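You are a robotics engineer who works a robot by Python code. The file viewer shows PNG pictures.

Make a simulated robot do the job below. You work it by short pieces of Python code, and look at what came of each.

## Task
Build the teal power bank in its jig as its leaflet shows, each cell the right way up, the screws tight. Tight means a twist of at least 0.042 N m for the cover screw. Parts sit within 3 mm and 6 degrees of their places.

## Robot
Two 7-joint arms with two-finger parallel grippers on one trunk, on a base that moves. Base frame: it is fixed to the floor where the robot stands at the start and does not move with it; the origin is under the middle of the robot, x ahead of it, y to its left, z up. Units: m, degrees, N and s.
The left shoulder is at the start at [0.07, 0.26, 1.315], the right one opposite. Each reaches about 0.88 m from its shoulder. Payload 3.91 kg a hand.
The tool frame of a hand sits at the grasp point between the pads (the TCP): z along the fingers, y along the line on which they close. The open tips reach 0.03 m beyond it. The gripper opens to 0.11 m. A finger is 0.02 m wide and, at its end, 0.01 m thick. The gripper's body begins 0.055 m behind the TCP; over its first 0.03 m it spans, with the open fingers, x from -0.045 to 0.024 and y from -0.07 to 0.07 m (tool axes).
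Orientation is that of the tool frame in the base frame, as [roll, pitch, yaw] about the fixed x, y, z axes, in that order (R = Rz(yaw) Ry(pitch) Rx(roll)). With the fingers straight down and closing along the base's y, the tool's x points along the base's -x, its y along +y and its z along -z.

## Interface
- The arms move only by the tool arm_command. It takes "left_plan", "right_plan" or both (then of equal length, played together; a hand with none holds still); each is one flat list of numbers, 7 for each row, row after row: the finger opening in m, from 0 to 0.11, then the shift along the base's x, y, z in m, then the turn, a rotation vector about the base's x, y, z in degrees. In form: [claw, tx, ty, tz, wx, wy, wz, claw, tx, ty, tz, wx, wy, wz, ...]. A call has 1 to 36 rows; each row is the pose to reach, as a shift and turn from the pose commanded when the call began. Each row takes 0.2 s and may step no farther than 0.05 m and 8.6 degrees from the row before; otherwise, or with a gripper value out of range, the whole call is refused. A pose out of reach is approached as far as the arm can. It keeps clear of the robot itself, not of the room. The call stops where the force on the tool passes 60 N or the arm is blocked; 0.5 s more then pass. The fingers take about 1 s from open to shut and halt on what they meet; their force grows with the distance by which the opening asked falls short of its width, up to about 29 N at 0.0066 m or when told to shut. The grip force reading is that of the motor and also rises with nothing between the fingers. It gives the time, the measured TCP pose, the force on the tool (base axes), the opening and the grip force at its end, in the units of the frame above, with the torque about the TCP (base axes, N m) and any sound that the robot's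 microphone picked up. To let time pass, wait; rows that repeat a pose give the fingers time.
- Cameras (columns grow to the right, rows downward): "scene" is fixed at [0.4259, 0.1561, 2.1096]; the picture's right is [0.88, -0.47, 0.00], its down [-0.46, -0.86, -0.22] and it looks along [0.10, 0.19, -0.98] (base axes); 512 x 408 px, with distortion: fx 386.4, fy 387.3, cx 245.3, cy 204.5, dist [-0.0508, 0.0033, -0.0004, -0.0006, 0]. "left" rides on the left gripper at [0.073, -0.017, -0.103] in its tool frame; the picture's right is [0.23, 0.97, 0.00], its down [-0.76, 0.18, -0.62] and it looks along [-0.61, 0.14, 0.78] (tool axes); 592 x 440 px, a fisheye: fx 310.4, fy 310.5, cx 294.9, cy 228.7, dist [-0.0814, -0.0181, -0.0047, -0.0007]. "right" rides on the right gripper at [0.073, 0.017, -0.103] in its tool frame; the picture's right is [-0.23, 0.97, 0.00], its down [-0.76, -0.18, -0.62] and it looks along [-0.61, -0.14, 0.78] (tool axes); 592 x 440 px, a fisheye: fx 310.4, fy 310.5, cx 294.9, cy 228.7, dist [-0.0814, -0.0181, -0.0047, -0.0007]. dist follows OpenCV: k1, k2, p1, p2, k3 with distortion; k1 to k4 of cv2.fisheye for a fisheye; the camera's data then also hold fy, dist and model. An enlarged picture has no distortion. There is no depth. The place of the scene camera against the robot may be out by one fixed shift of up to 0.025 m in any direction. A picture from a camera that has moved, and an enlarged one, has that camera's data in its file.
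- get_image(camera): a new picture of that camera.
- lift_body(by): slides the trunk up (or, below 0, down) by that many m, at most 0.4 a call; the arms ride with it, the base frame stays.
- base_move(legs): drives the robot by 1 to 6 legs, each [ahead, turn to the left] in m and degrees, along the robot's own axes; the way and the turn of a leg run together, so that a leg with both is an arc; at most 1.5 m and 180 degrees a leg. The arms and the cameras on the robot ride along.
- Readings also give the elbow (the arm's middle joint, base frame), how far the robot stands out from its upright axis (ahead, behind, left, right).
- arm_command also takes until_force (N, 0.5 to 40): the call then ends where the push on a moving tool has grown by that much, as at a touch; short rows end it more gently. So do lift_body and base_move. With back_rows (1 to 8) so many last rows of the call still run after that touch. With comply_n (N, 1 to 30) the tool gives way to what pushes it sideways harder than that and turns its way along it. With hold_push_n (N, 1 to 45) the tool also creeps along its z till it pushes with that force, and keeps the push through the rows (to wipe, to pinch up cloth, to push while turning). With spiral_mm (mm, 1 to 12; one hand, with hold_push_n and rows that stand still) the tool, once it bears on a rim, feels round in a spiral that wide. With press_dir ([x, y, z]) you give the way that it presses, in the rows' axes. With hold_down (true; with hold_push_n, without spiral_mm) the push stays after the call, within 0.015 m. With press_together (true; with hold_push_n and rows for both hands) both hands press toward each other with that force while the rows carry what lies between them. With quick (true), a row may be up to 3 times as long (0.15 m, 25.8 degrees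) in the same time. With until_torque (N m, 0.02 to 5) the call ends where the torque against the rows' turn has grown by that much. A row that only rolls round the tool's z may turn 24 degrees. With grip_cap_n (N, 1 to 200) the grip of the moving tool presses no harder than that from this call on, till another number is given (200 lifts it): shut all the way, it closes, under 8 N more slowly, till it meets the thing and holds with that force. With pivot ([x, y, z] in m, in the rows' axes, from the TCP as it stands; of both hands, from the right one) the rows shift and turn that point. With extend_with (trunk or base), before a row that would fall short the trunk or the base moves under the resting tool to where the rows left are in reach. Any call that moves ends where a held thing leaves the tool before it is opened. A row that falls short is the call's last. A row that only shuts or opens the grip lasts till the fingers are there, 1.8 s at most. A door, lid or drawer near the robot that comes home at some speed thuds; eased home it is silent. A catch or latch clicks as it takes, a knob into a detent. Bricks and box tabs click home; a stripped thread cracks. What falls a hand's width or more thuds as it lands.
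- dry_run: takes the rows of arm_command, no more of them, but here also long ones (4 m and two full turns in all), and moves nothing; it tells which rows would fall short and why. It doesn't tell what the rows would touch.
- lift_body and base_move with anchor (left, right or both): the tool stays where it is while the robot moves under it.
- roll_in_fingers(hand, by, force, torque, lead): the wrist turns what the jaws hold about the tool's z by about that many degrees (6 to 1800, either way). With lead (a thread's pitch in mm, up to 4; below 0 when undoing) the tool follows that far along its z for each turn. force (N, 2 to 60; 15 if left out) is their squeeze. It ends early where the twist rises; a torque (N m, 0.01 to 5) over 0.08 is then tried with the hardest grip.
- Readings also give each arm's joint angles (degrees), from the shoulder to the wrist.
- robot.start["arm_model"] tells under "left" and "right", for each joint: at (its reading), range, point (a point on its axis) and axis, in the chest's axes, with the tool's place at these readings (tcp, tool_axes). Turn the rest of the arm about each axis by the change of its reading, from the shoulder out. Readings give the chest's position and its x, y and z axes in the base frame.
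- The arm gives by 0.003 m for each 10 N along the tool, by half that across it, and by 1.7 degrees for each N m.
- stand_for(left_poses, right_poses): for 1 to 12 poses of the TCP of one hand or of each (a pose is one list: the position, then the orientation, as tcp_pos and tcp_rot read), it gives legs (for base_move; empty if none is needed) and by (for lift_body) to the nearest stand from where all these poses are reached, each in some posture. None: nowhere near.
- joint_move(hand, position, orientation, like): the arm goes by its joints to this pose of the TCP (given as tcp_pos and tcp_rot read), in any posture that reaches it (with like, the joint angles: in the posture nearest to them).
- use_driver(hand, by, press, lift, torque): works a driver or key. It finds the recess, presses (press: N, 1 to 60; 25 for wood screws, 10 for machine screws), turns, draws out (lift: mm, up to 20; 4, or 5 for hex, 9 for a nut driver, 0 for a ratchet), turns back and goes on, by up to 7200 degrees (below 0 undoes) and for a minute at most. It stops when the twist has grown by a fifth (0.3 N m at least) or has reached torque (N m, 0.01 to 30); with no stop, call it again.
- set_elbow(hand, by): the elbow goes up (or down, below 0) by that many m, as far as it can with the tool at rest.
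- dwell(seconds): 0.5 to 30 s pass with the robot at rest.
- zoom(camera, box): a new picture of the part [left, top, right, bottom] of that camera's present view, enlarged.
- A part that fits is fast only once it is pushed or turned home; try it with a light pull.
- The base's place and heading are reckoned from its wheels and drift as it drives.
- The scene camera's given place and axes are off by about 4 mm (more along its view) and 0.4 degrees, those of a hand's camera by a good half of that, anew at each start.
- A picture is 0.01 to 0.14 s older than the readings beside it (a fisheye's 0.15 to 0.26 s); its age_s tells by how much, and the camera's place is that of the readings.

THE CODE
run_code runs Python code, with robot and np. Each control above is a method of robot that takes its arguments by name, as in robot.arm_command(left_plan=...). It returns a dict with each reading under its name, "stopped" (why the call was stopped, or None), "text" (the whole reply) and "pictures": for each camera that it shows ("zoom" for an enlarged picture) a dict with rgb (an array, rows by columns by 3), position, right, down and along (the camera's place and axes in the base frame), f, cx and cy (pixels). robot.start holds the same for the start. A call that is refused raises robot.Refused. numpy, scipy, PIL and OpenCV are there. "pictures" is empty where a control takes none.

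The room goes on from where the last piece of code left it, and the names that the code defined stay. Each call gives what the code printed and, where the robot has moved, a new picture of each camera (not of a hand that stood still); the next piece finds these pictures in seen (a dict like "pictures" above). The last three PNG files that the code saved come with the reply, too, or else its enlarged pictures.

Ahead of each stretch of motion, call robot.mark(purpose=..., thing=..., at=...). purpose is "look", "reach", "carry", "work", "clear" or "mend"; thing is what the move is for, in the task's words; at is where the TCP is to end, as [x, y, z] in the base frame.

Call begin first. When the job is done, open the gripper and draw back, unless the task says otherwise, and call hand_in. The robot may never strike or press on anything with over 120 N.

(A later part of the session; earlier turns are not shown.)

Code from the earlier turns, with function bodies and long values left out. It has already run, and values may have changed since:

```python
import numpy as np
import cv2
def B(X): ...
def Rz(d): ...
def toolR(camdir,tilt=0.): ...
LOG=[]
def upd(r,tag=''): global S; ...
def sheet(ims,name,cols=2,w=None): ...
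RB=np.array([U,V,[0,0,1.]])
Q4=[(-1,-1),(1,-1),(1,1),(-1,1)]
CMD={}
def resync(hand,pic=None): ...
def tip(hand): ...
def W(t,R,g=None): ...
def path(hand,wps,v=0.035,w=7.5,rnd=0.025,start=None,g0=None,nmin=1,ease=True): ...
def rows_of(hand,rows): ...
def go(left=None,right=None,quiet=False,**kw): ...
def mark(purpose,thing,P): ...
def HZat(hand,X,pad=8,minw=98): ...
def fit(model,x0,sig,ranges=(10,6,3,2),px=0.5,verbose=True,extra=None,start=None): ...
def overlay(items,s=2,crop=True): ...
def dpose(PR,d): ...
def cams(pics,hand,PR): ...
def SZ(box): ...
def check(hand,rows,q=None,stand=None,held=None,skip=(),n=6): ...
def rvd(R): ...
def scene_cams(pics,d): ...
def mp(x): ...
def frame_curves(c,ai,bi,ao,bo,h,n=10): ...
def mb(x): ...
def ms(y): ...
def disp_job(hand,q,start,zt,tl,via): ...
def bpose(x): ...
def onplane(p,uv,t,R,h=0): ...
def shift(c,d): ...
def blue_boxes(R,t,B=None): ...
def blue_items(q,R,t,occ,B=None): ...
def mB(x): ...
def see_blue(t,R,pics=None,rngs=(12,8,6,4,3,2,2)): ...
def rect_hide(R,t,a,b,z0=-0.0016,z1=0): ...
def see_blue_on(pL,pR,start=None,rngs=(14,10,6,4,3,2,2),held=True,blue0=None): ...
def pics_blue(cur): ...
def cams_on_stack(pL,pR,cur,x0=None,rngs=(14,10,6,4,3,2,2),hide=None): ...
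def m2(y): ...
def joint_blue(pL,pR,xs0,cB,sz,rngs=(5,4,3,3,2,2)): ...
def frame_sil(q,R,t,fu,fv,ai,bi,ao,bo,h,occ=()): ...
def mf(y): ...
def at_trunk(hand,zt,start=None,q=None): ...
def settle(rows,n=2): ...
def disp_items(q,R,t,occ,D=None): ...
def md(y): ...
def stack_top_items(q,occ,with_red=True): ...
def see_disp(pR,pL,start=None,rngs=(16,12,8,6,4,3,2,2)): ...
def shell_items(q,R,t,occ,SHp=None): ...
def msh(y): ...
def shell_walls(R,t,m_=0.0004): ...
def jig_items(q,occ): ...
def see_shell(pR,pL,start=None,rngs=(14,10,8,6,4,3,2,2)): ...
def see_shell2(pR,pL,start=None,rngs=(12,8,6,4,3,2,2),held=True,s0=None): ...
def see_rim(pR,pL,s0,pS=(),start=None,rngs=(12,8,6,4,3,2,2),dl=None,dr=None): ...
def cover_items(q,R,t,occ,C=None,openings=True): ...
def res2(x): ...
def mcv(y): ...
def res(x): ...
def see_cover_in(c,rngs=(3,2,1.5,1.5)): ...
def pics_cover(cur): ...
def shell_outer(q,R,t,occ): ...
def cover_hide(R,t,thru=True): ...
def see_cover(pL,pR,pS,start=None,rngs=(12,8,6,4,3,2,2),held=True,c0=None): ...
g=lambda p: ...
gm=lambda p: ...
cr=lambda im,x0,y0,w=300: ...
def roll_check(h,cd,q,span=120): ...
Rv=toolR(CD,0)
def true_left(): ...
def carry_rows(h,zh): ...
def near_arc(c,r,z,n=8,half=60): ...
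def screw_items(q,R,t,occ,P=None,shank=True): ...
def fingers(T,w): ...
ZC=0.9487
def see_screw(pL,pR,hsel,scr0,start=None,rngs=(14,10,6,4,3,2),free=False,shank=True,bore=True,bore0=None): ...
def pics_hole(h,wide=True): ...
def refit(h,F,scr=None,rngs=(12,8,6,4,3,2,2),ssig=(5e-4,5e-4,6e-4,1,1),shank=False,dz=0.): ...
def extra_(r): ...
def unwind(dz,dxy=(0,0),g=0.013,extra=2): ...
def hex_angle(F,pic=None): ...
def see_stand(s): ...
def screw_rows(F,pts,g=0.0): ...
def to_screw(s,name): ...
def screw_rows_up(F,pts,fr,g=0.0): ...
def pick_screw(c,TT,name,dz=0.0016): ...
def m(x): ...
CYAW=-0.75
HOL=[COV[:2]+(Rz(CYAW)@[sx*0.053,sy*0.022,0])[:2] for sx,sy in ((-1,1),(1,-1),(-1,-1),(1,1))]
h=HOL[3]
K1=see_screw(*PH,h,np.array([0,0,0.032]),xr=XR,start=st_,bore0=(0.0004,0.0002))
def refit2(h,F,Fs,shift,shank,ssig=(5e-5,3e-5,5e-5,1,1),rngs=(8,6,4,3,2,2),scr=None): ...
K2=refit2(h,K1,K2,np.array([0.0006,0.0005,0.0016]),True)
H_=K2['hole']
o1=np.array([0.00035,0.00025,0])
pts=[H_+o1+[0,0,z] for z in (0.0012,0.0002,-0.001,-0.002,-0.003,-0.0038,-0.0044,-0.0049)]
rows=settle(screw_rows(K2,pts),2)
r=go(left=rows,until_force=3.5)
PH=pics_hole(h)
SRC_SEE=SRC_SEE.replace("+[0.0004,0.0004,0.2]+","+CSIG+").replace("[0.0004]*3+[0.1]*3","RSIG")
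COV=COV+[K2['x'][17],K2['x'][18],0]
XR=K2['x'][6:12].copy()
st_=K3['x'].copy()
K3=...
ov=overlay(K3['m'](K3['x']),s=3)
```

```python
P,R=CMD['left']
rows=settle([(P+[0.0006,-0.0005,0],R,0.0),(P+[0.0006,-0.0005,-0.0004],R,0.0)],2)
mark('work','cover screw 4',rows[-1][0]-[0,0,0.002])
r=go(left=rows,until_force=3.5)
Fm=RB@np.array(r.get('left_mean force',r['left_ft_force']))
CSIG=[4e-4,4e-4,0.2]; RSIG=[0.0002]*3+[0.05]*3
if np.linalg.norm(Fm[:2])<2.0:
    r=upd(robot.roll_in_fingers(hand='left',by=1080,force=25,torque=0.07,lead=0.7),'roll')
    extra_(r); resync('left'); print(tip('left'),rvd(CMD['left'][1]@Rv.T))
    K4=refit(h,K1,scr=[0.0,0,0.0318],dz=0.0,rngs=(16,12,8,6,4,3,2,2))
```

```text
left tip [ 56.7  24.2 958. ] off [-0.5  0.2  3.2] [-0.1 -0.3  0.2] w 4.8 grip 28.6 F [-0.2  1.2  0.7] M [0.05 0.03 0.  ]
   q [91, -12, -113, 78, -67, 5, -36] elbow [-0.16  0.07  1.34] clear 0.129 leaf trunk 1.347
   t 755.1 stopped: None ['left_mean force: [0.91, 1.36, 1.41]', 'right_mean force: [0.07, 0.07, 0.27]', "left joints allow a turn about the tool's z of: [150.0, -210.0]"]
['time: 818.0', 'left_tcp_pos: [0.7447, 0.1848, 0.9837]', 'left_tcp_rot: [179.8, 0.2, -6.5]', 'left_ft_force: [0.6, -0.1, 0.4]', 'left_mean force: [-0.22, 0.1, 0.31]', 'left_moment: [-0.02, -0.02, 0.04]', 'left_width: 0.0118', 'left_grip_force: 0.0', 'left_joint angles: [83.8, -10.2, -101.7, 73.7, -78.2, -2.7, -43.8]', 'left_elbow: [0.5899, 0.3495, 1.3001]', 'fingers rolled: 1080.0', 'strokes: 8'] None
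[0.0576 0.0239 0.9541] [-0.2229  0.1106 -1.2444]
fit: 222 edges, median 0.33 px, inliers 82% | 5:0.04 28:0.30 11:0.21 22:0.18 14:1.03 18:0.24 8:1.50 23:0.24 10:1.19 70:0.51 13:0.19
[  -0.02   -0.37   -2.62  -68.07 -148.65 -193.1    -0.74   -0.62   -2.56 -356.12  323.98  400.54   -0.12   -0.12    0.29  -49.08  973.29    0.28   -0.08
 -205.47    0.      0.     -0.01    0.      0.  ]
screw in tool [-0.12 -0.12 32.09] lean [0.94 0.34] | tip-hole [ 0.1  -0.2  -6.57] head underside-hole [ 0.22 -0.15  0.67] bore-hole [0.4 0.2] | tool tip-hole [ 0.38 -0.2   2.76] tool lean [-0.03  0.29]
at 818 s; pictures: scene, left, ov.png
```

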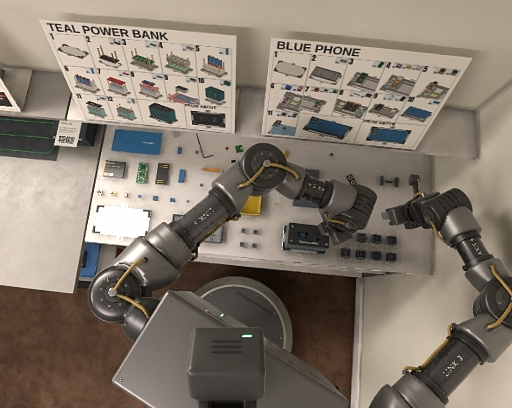

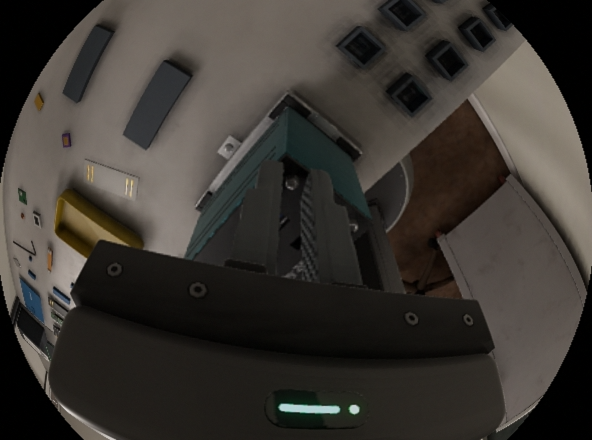

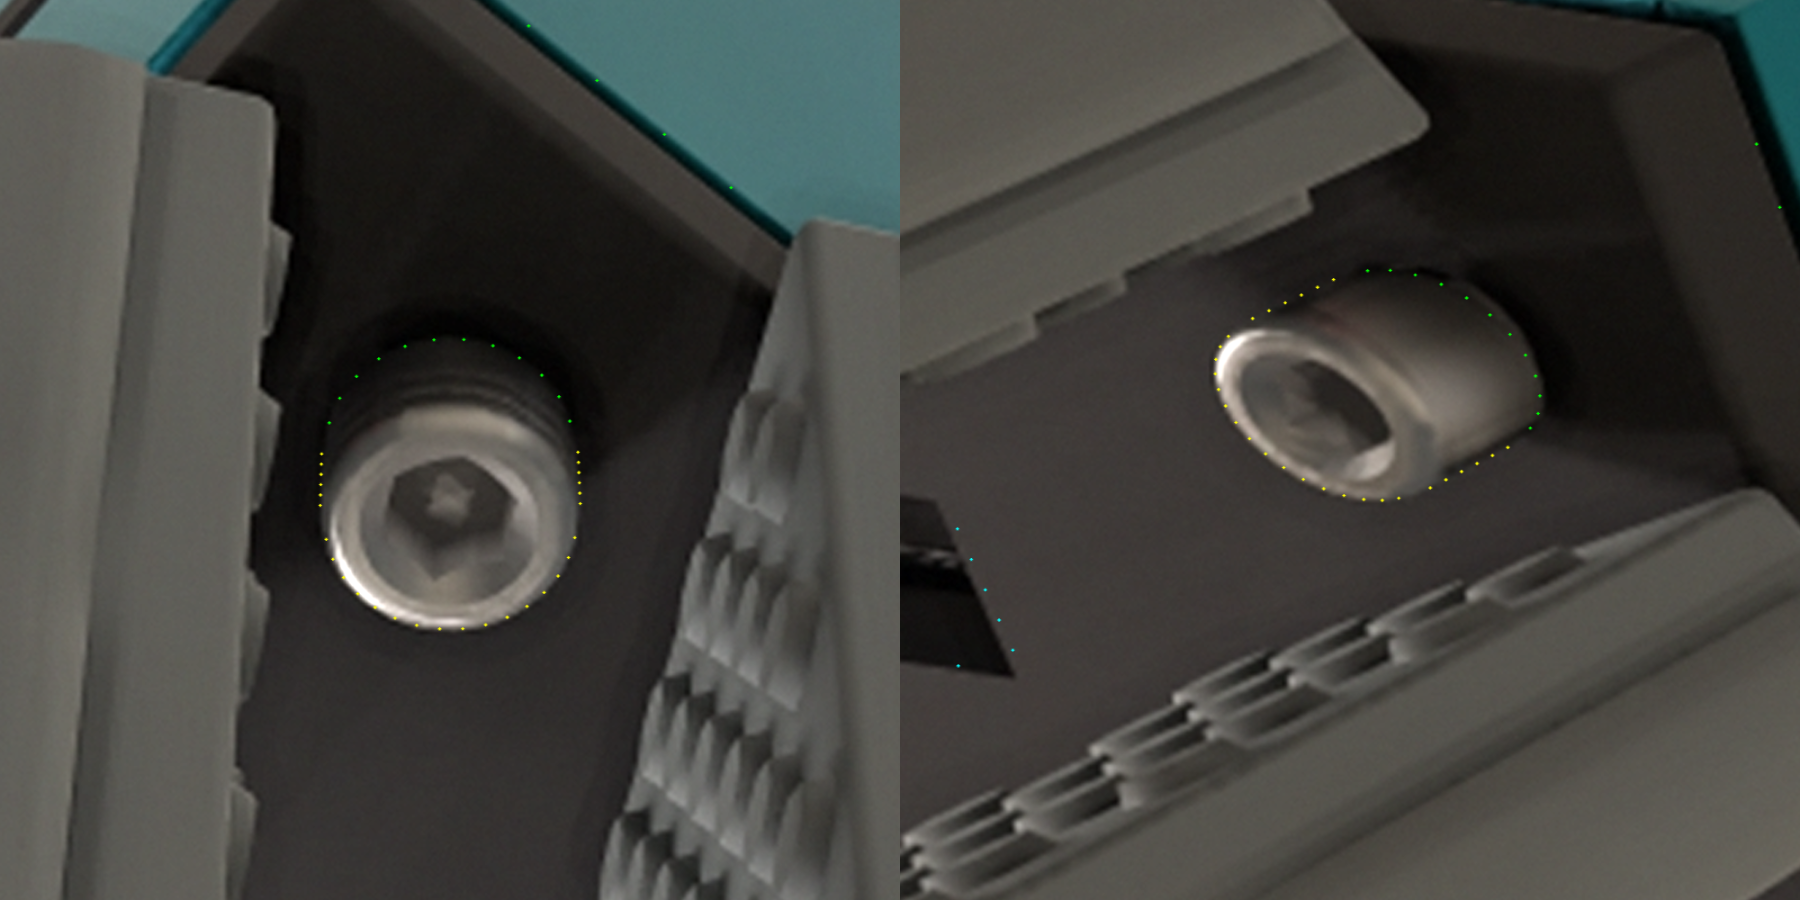

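```python
mark('work','cover screw 4',CMD['left'][0]-[0,0,0.0011])
r=upd(robot.roll_in_fingers(hand='left',by=840,force=28,torque=0.065,lead=0.6),'roll')
extra_(r); resync('left'); print(tip('left'),rvd(CMD['left'][1]@Rv.T))
K5=refit(h,K1,scr=[0.0,0,0.0319],dz=0.0,rngs=(16,12,8,6,4,3,2,2))
```

```text
['time: 861.0', 'left_tcp_pos: [0.746, 0.185, 0.9843]', 'left_tcp_rot: [179.5, -0.1, -49.4]', 'left_ft_force: [-0.1, 0.0, 0.0]', 'left_mean force: [0.05, 0.05, 0.17]', 'left_moment: [0.02, -0.04, 0.03]', 'left_width: 0.0112', 'left_grip_force: 0.2', 'left_joint angles: [86.2, -10.7, -106.1, 74.4, -74.0, 1.1, -85.2]', 'left_elbow: [0.588, 0.3444, 1.3135]', 'fingers rolled: 570.0', 'strokes: 6', 'stopped: the twist at the wrist rose to the torque asked for'] the twist at the wrist rose to the torque asked for
[0.0586 0.0244 0.954 ] [ -0.5644  -0.1722 -44.1281]
fit: 164 edges, median 0.24 px, inliers 89% | 10:0.26 21:0.51 5:0.36 44:0.09 2:0.16 19:0.64 63:0.28
[   0.62    0.1    -1.63  -75.87   60.5   -59.29   -0.75   -0.66   -2.49 -362.62  321.19  388.47   -0.65    0.14   -0.23  263.58  -83.55    0.25    0.03
  -19.76    0.      0.     -0.      0.      0.  ]
screw in tool [-0.65  0.14 31.67] lean [0.03 0.39] | tip-hole [ 1.31  0.54 -5.27] head underside-hole [1.31 0.59 1.97] bore-hole [0.4 0.2] | tool tip-hole [1.97 0.56 3.63] tool lean [0.11 0.65]
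at 861 s; pictures: scene, left, ov.png
```

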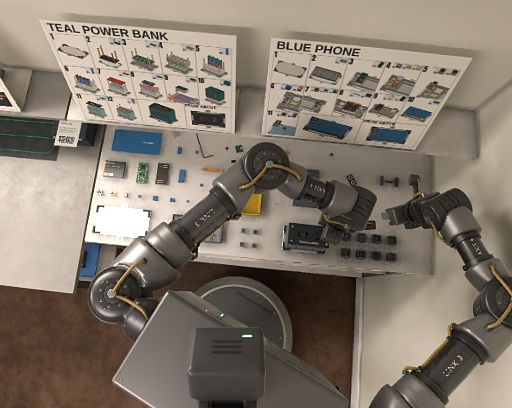

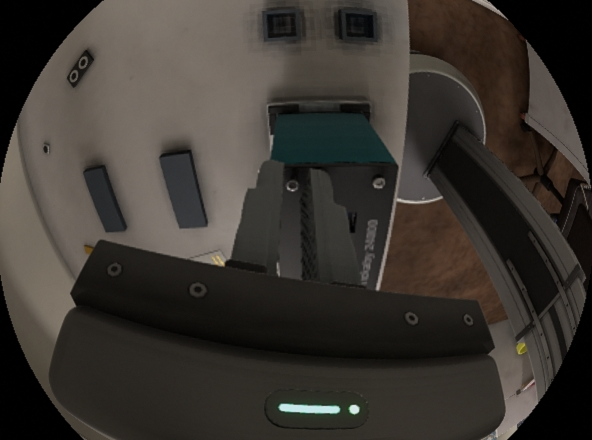

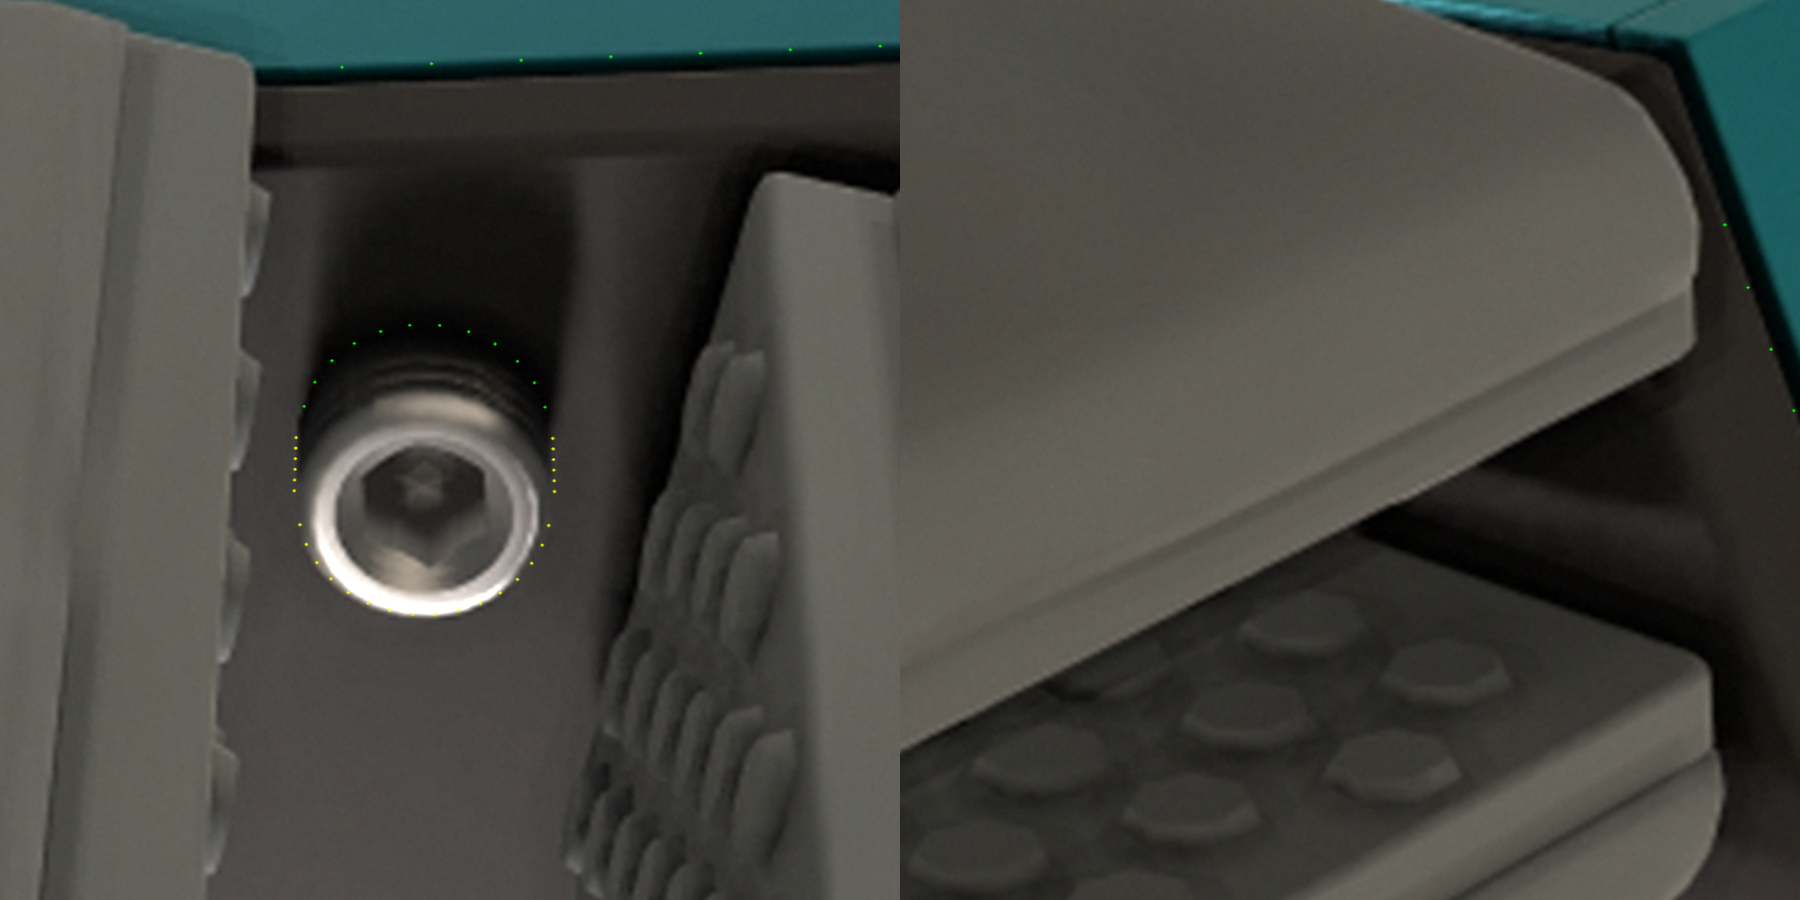

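```python
t_=tip('left'); R_=CMD['left'][1]
rows=path('left',[W(t_+[0,0,0.025],R_,0.02),W([-0.04,0.0,1.02],toolR(5,0),0.06),W([-0.13,-0.03,1.03],toolR(20,0),0.07)],g0=0.012,rnd=0.02)
rows=settle(rows,1)
print(np.array([r_[0]+0.03*r_[1][:,2] for r_ in rows]).round(3).tolist()); check('left',rows)
print(robot.dry_run(left_plan=rows_of('left',rows))['text'][:200])
mark('clear','teal power bank',rows[-1][0])
r=go(left=rows)
XC=np.array([[0.004+sx*0.066,0.002+sy*0.036,z] for sx,sy in Q4 for z in (0.85,0.955)])
ims=[gm(SZ([275,208,340,258])),gm(HZat('right',XC,3))]+[gm(HZat('right',np.array([[hh[0],hh[1],z] for z in (0.947,0.956)]),3,minw=40)) for hh in HOL]
sheet(ims,'final.png',3,w=640)
```

```text
[[0.059, 0.024, 0.964], [0.046, 0.021, 0.983], [0.019, 0.015, 0.995], [-0.009, 0.008, 1.007], [-0.036, 0.001, 1.017], [-0.065, -0.008, 1.023], [-0.094, -0.018, 1.026], [-0.12, -0.027, 1.029], [-0.13, -0.03, 1.03], [-0.13, -0.03, 1.03]]
left 10 rows err 0.0000 margin 0 end [ 92.  10. -97. 131. -84.  -3. -14.] [-0.28  0.15  1.35] stack 9@0 leaf 103@8 cells 105@0 shelf 136@0 tray 161@6 screws 161@7
every row is in reach
left tip [-128.9  -29.5 1028.3] off [ 1.   0.4 -1.7] [ 0.2 -0.2  0.3] w 69.9 grip 0.1 F [ 0.2 -0.2 -0.3] M [ 0.02 -0.03  0.04]
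   q [100, 9, -108, 131, -71, -3, -14] elbow [-0.27  0.14  1.4 ] clear 0.126 leaf trunk 1.343
   t 863.9 stopped: None ["left joints allow a turn about the tool's z of: [150.0, -180.0]"]
at 864 s; pictures: scene, left, final.png
```

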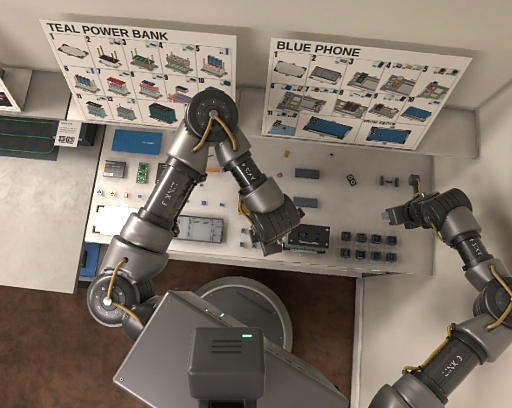

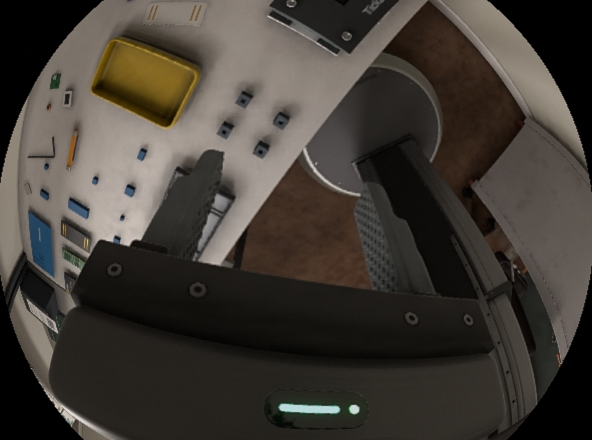

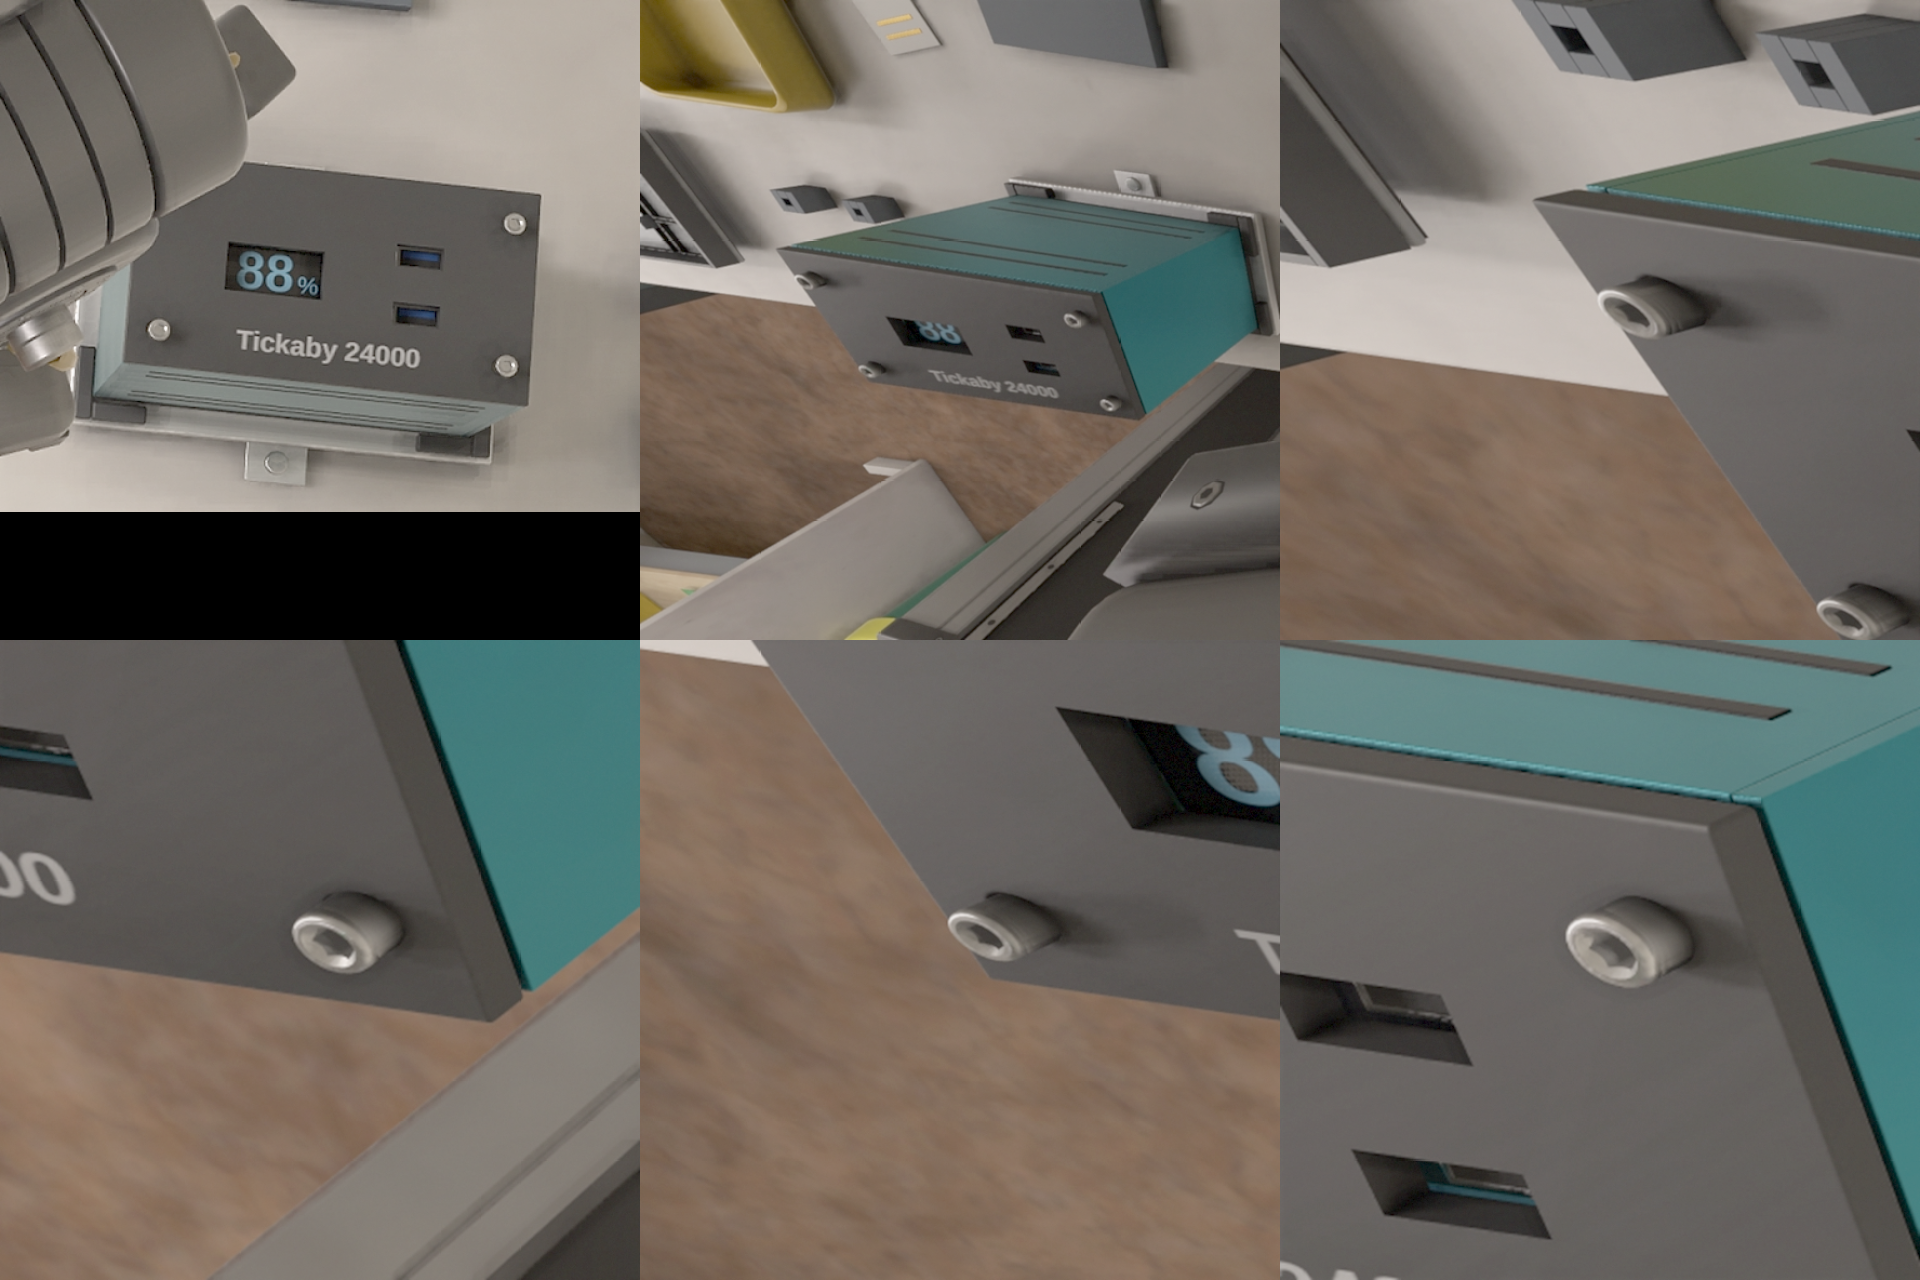

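```python
now=robot.get_image(camera='scene')['pictures']['scene']['rgb']; st0=robot.start['pictures']['scene']['rgb']
crop=lambda im:cv2.resize(im[110:285,80:445],None,fx=4,fy=4,interpolation=cv2.INTER_CUBIC)
sheet([crop(st0),crop(now)],'cmp.png',1)
import collections
snd=[(l.get('time'),ln) for tag,l in LOG for ln in l.get('text','').split('\n') if any(w in ln.lower() for w in ('sound','heard','crack','thud','click','snap','bump'))]
print(snd)
print('max force',max(np.linalg.norm(l[k]) for tag,l in LOG for k in ('left_ft_force','right_ft_force') if k in l))
pS=SZ([275,208,340,258]); pR=HZat('right',XC,3); TLn=true_left()
def m(x):
    TR_=dpose(CMD['right'],x[:6]); t_=COV+[x[6],x[7],0]; R_=Rz(CYAW+x[8]); out=[]
    sb=[(np.eye(3),np.r_[d_,ZC],[-0.0045,-0.0045,-0.0005],[0.0045,0.0045,0.005]) for d_ in HOL]+[(TLn[1],TLn[0],[-0.06,-0.08,-0.35],[0.11,0.08,0.03])]; solid=[(R_,t_,[-0.0625,-0.0335,-0.09],[0.0625,0.0335,-0.004])]
    for q in cams([pR],'right',TR_)+scene_cams([pS],x[9:11]): out+=cover_items(q,R_,t_,sb)+jig_items(q,sb+solid+[cover_hide(R_,t_)])
    return out
x,sd=fit(m,np.r_[XR,np.zeros(5)],[0.001]*3+[0.2]*3+[0.001,0.001,0.5,0.0006,0.0006],ranges=(6,4,3,2,2))
print('cover centre - jig centre (mm)',((COV[:2]+x[6:8]-[0.0046,0.0020])*1000).round(2),'yaw',round(CYAW+x[8],2))
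```

```text
[(219.1, 'heard: snap'), (236.4, 'heard: snap')]
max force 3.556683848755748
fit: 257 edges, median 0.31 px, inliers 82% | 96:0.30 69:0.67 68:0.25 2:0.67 22:0.11
cover centre - jig centre (mm) [-0.53  1.15] yaw -0.88
at 864 s; pictures: cmp.png
```

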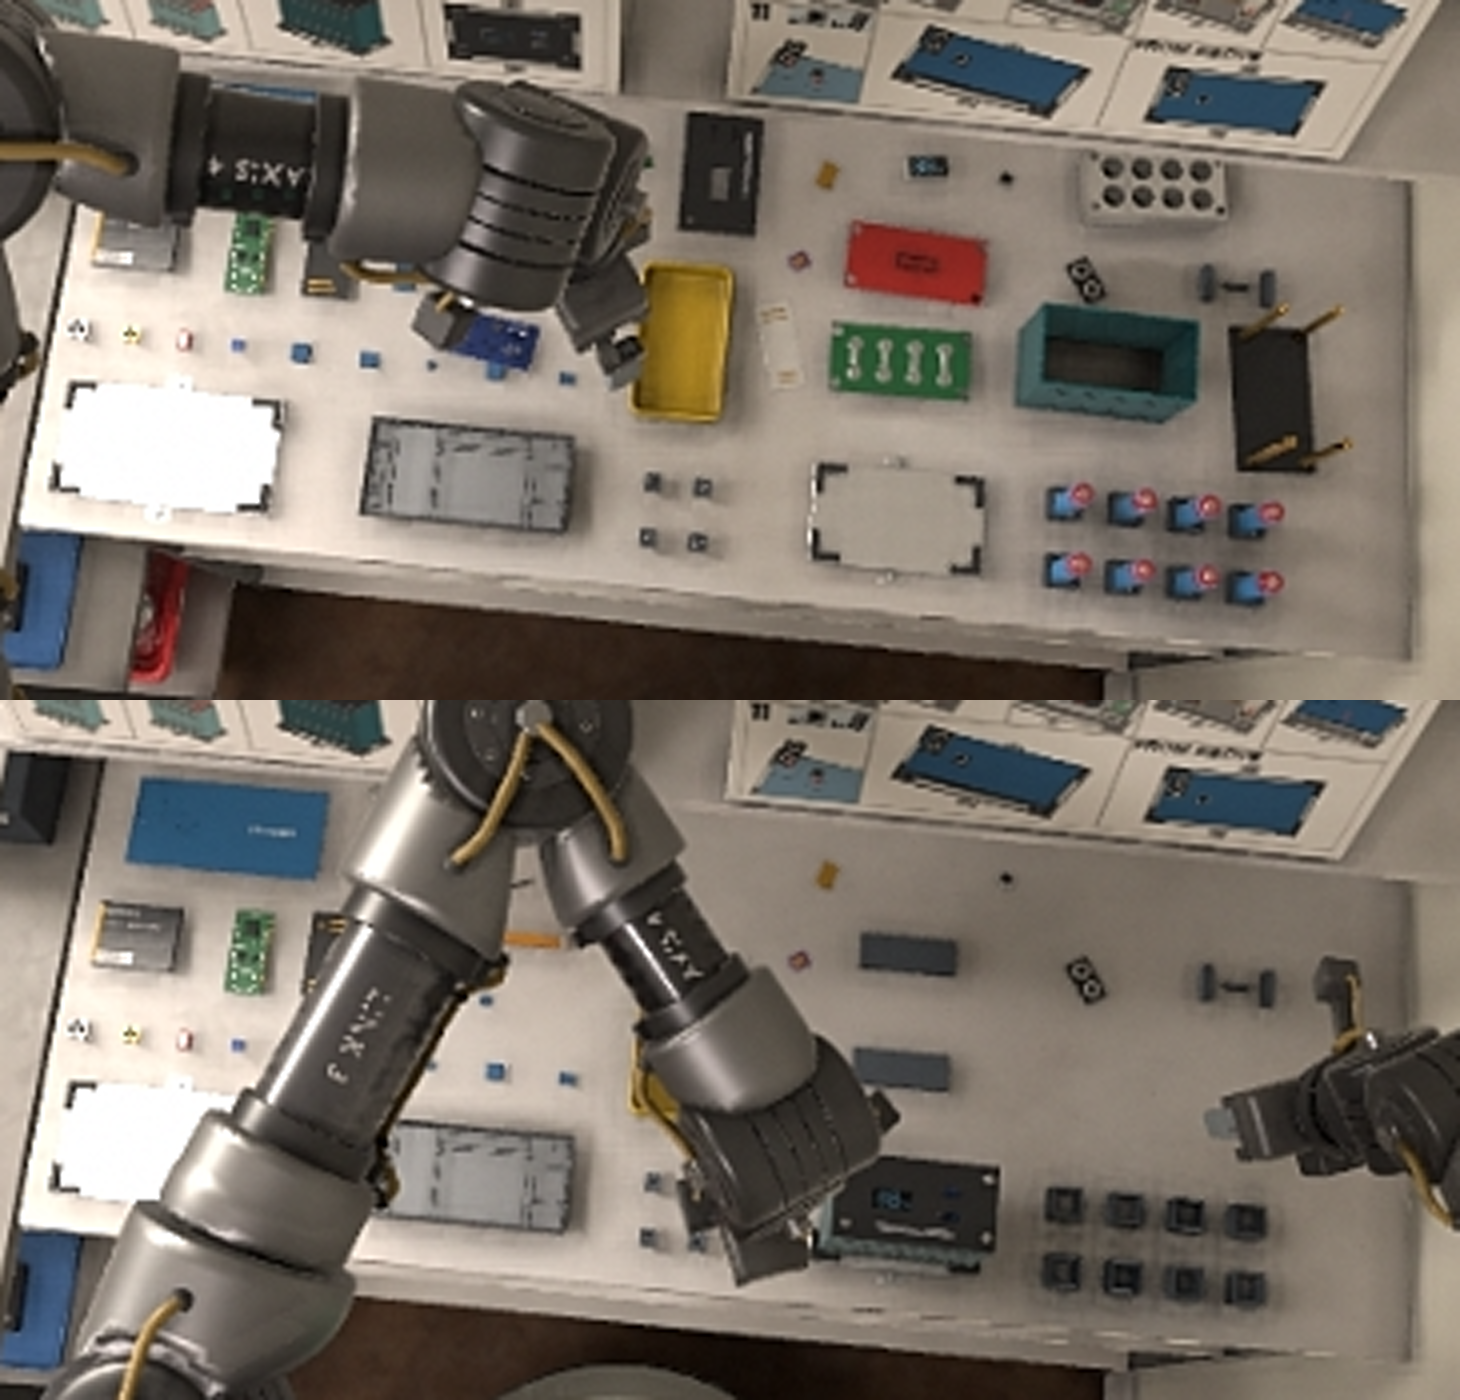

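Request:
hand_in()

```text
Handed in.
```

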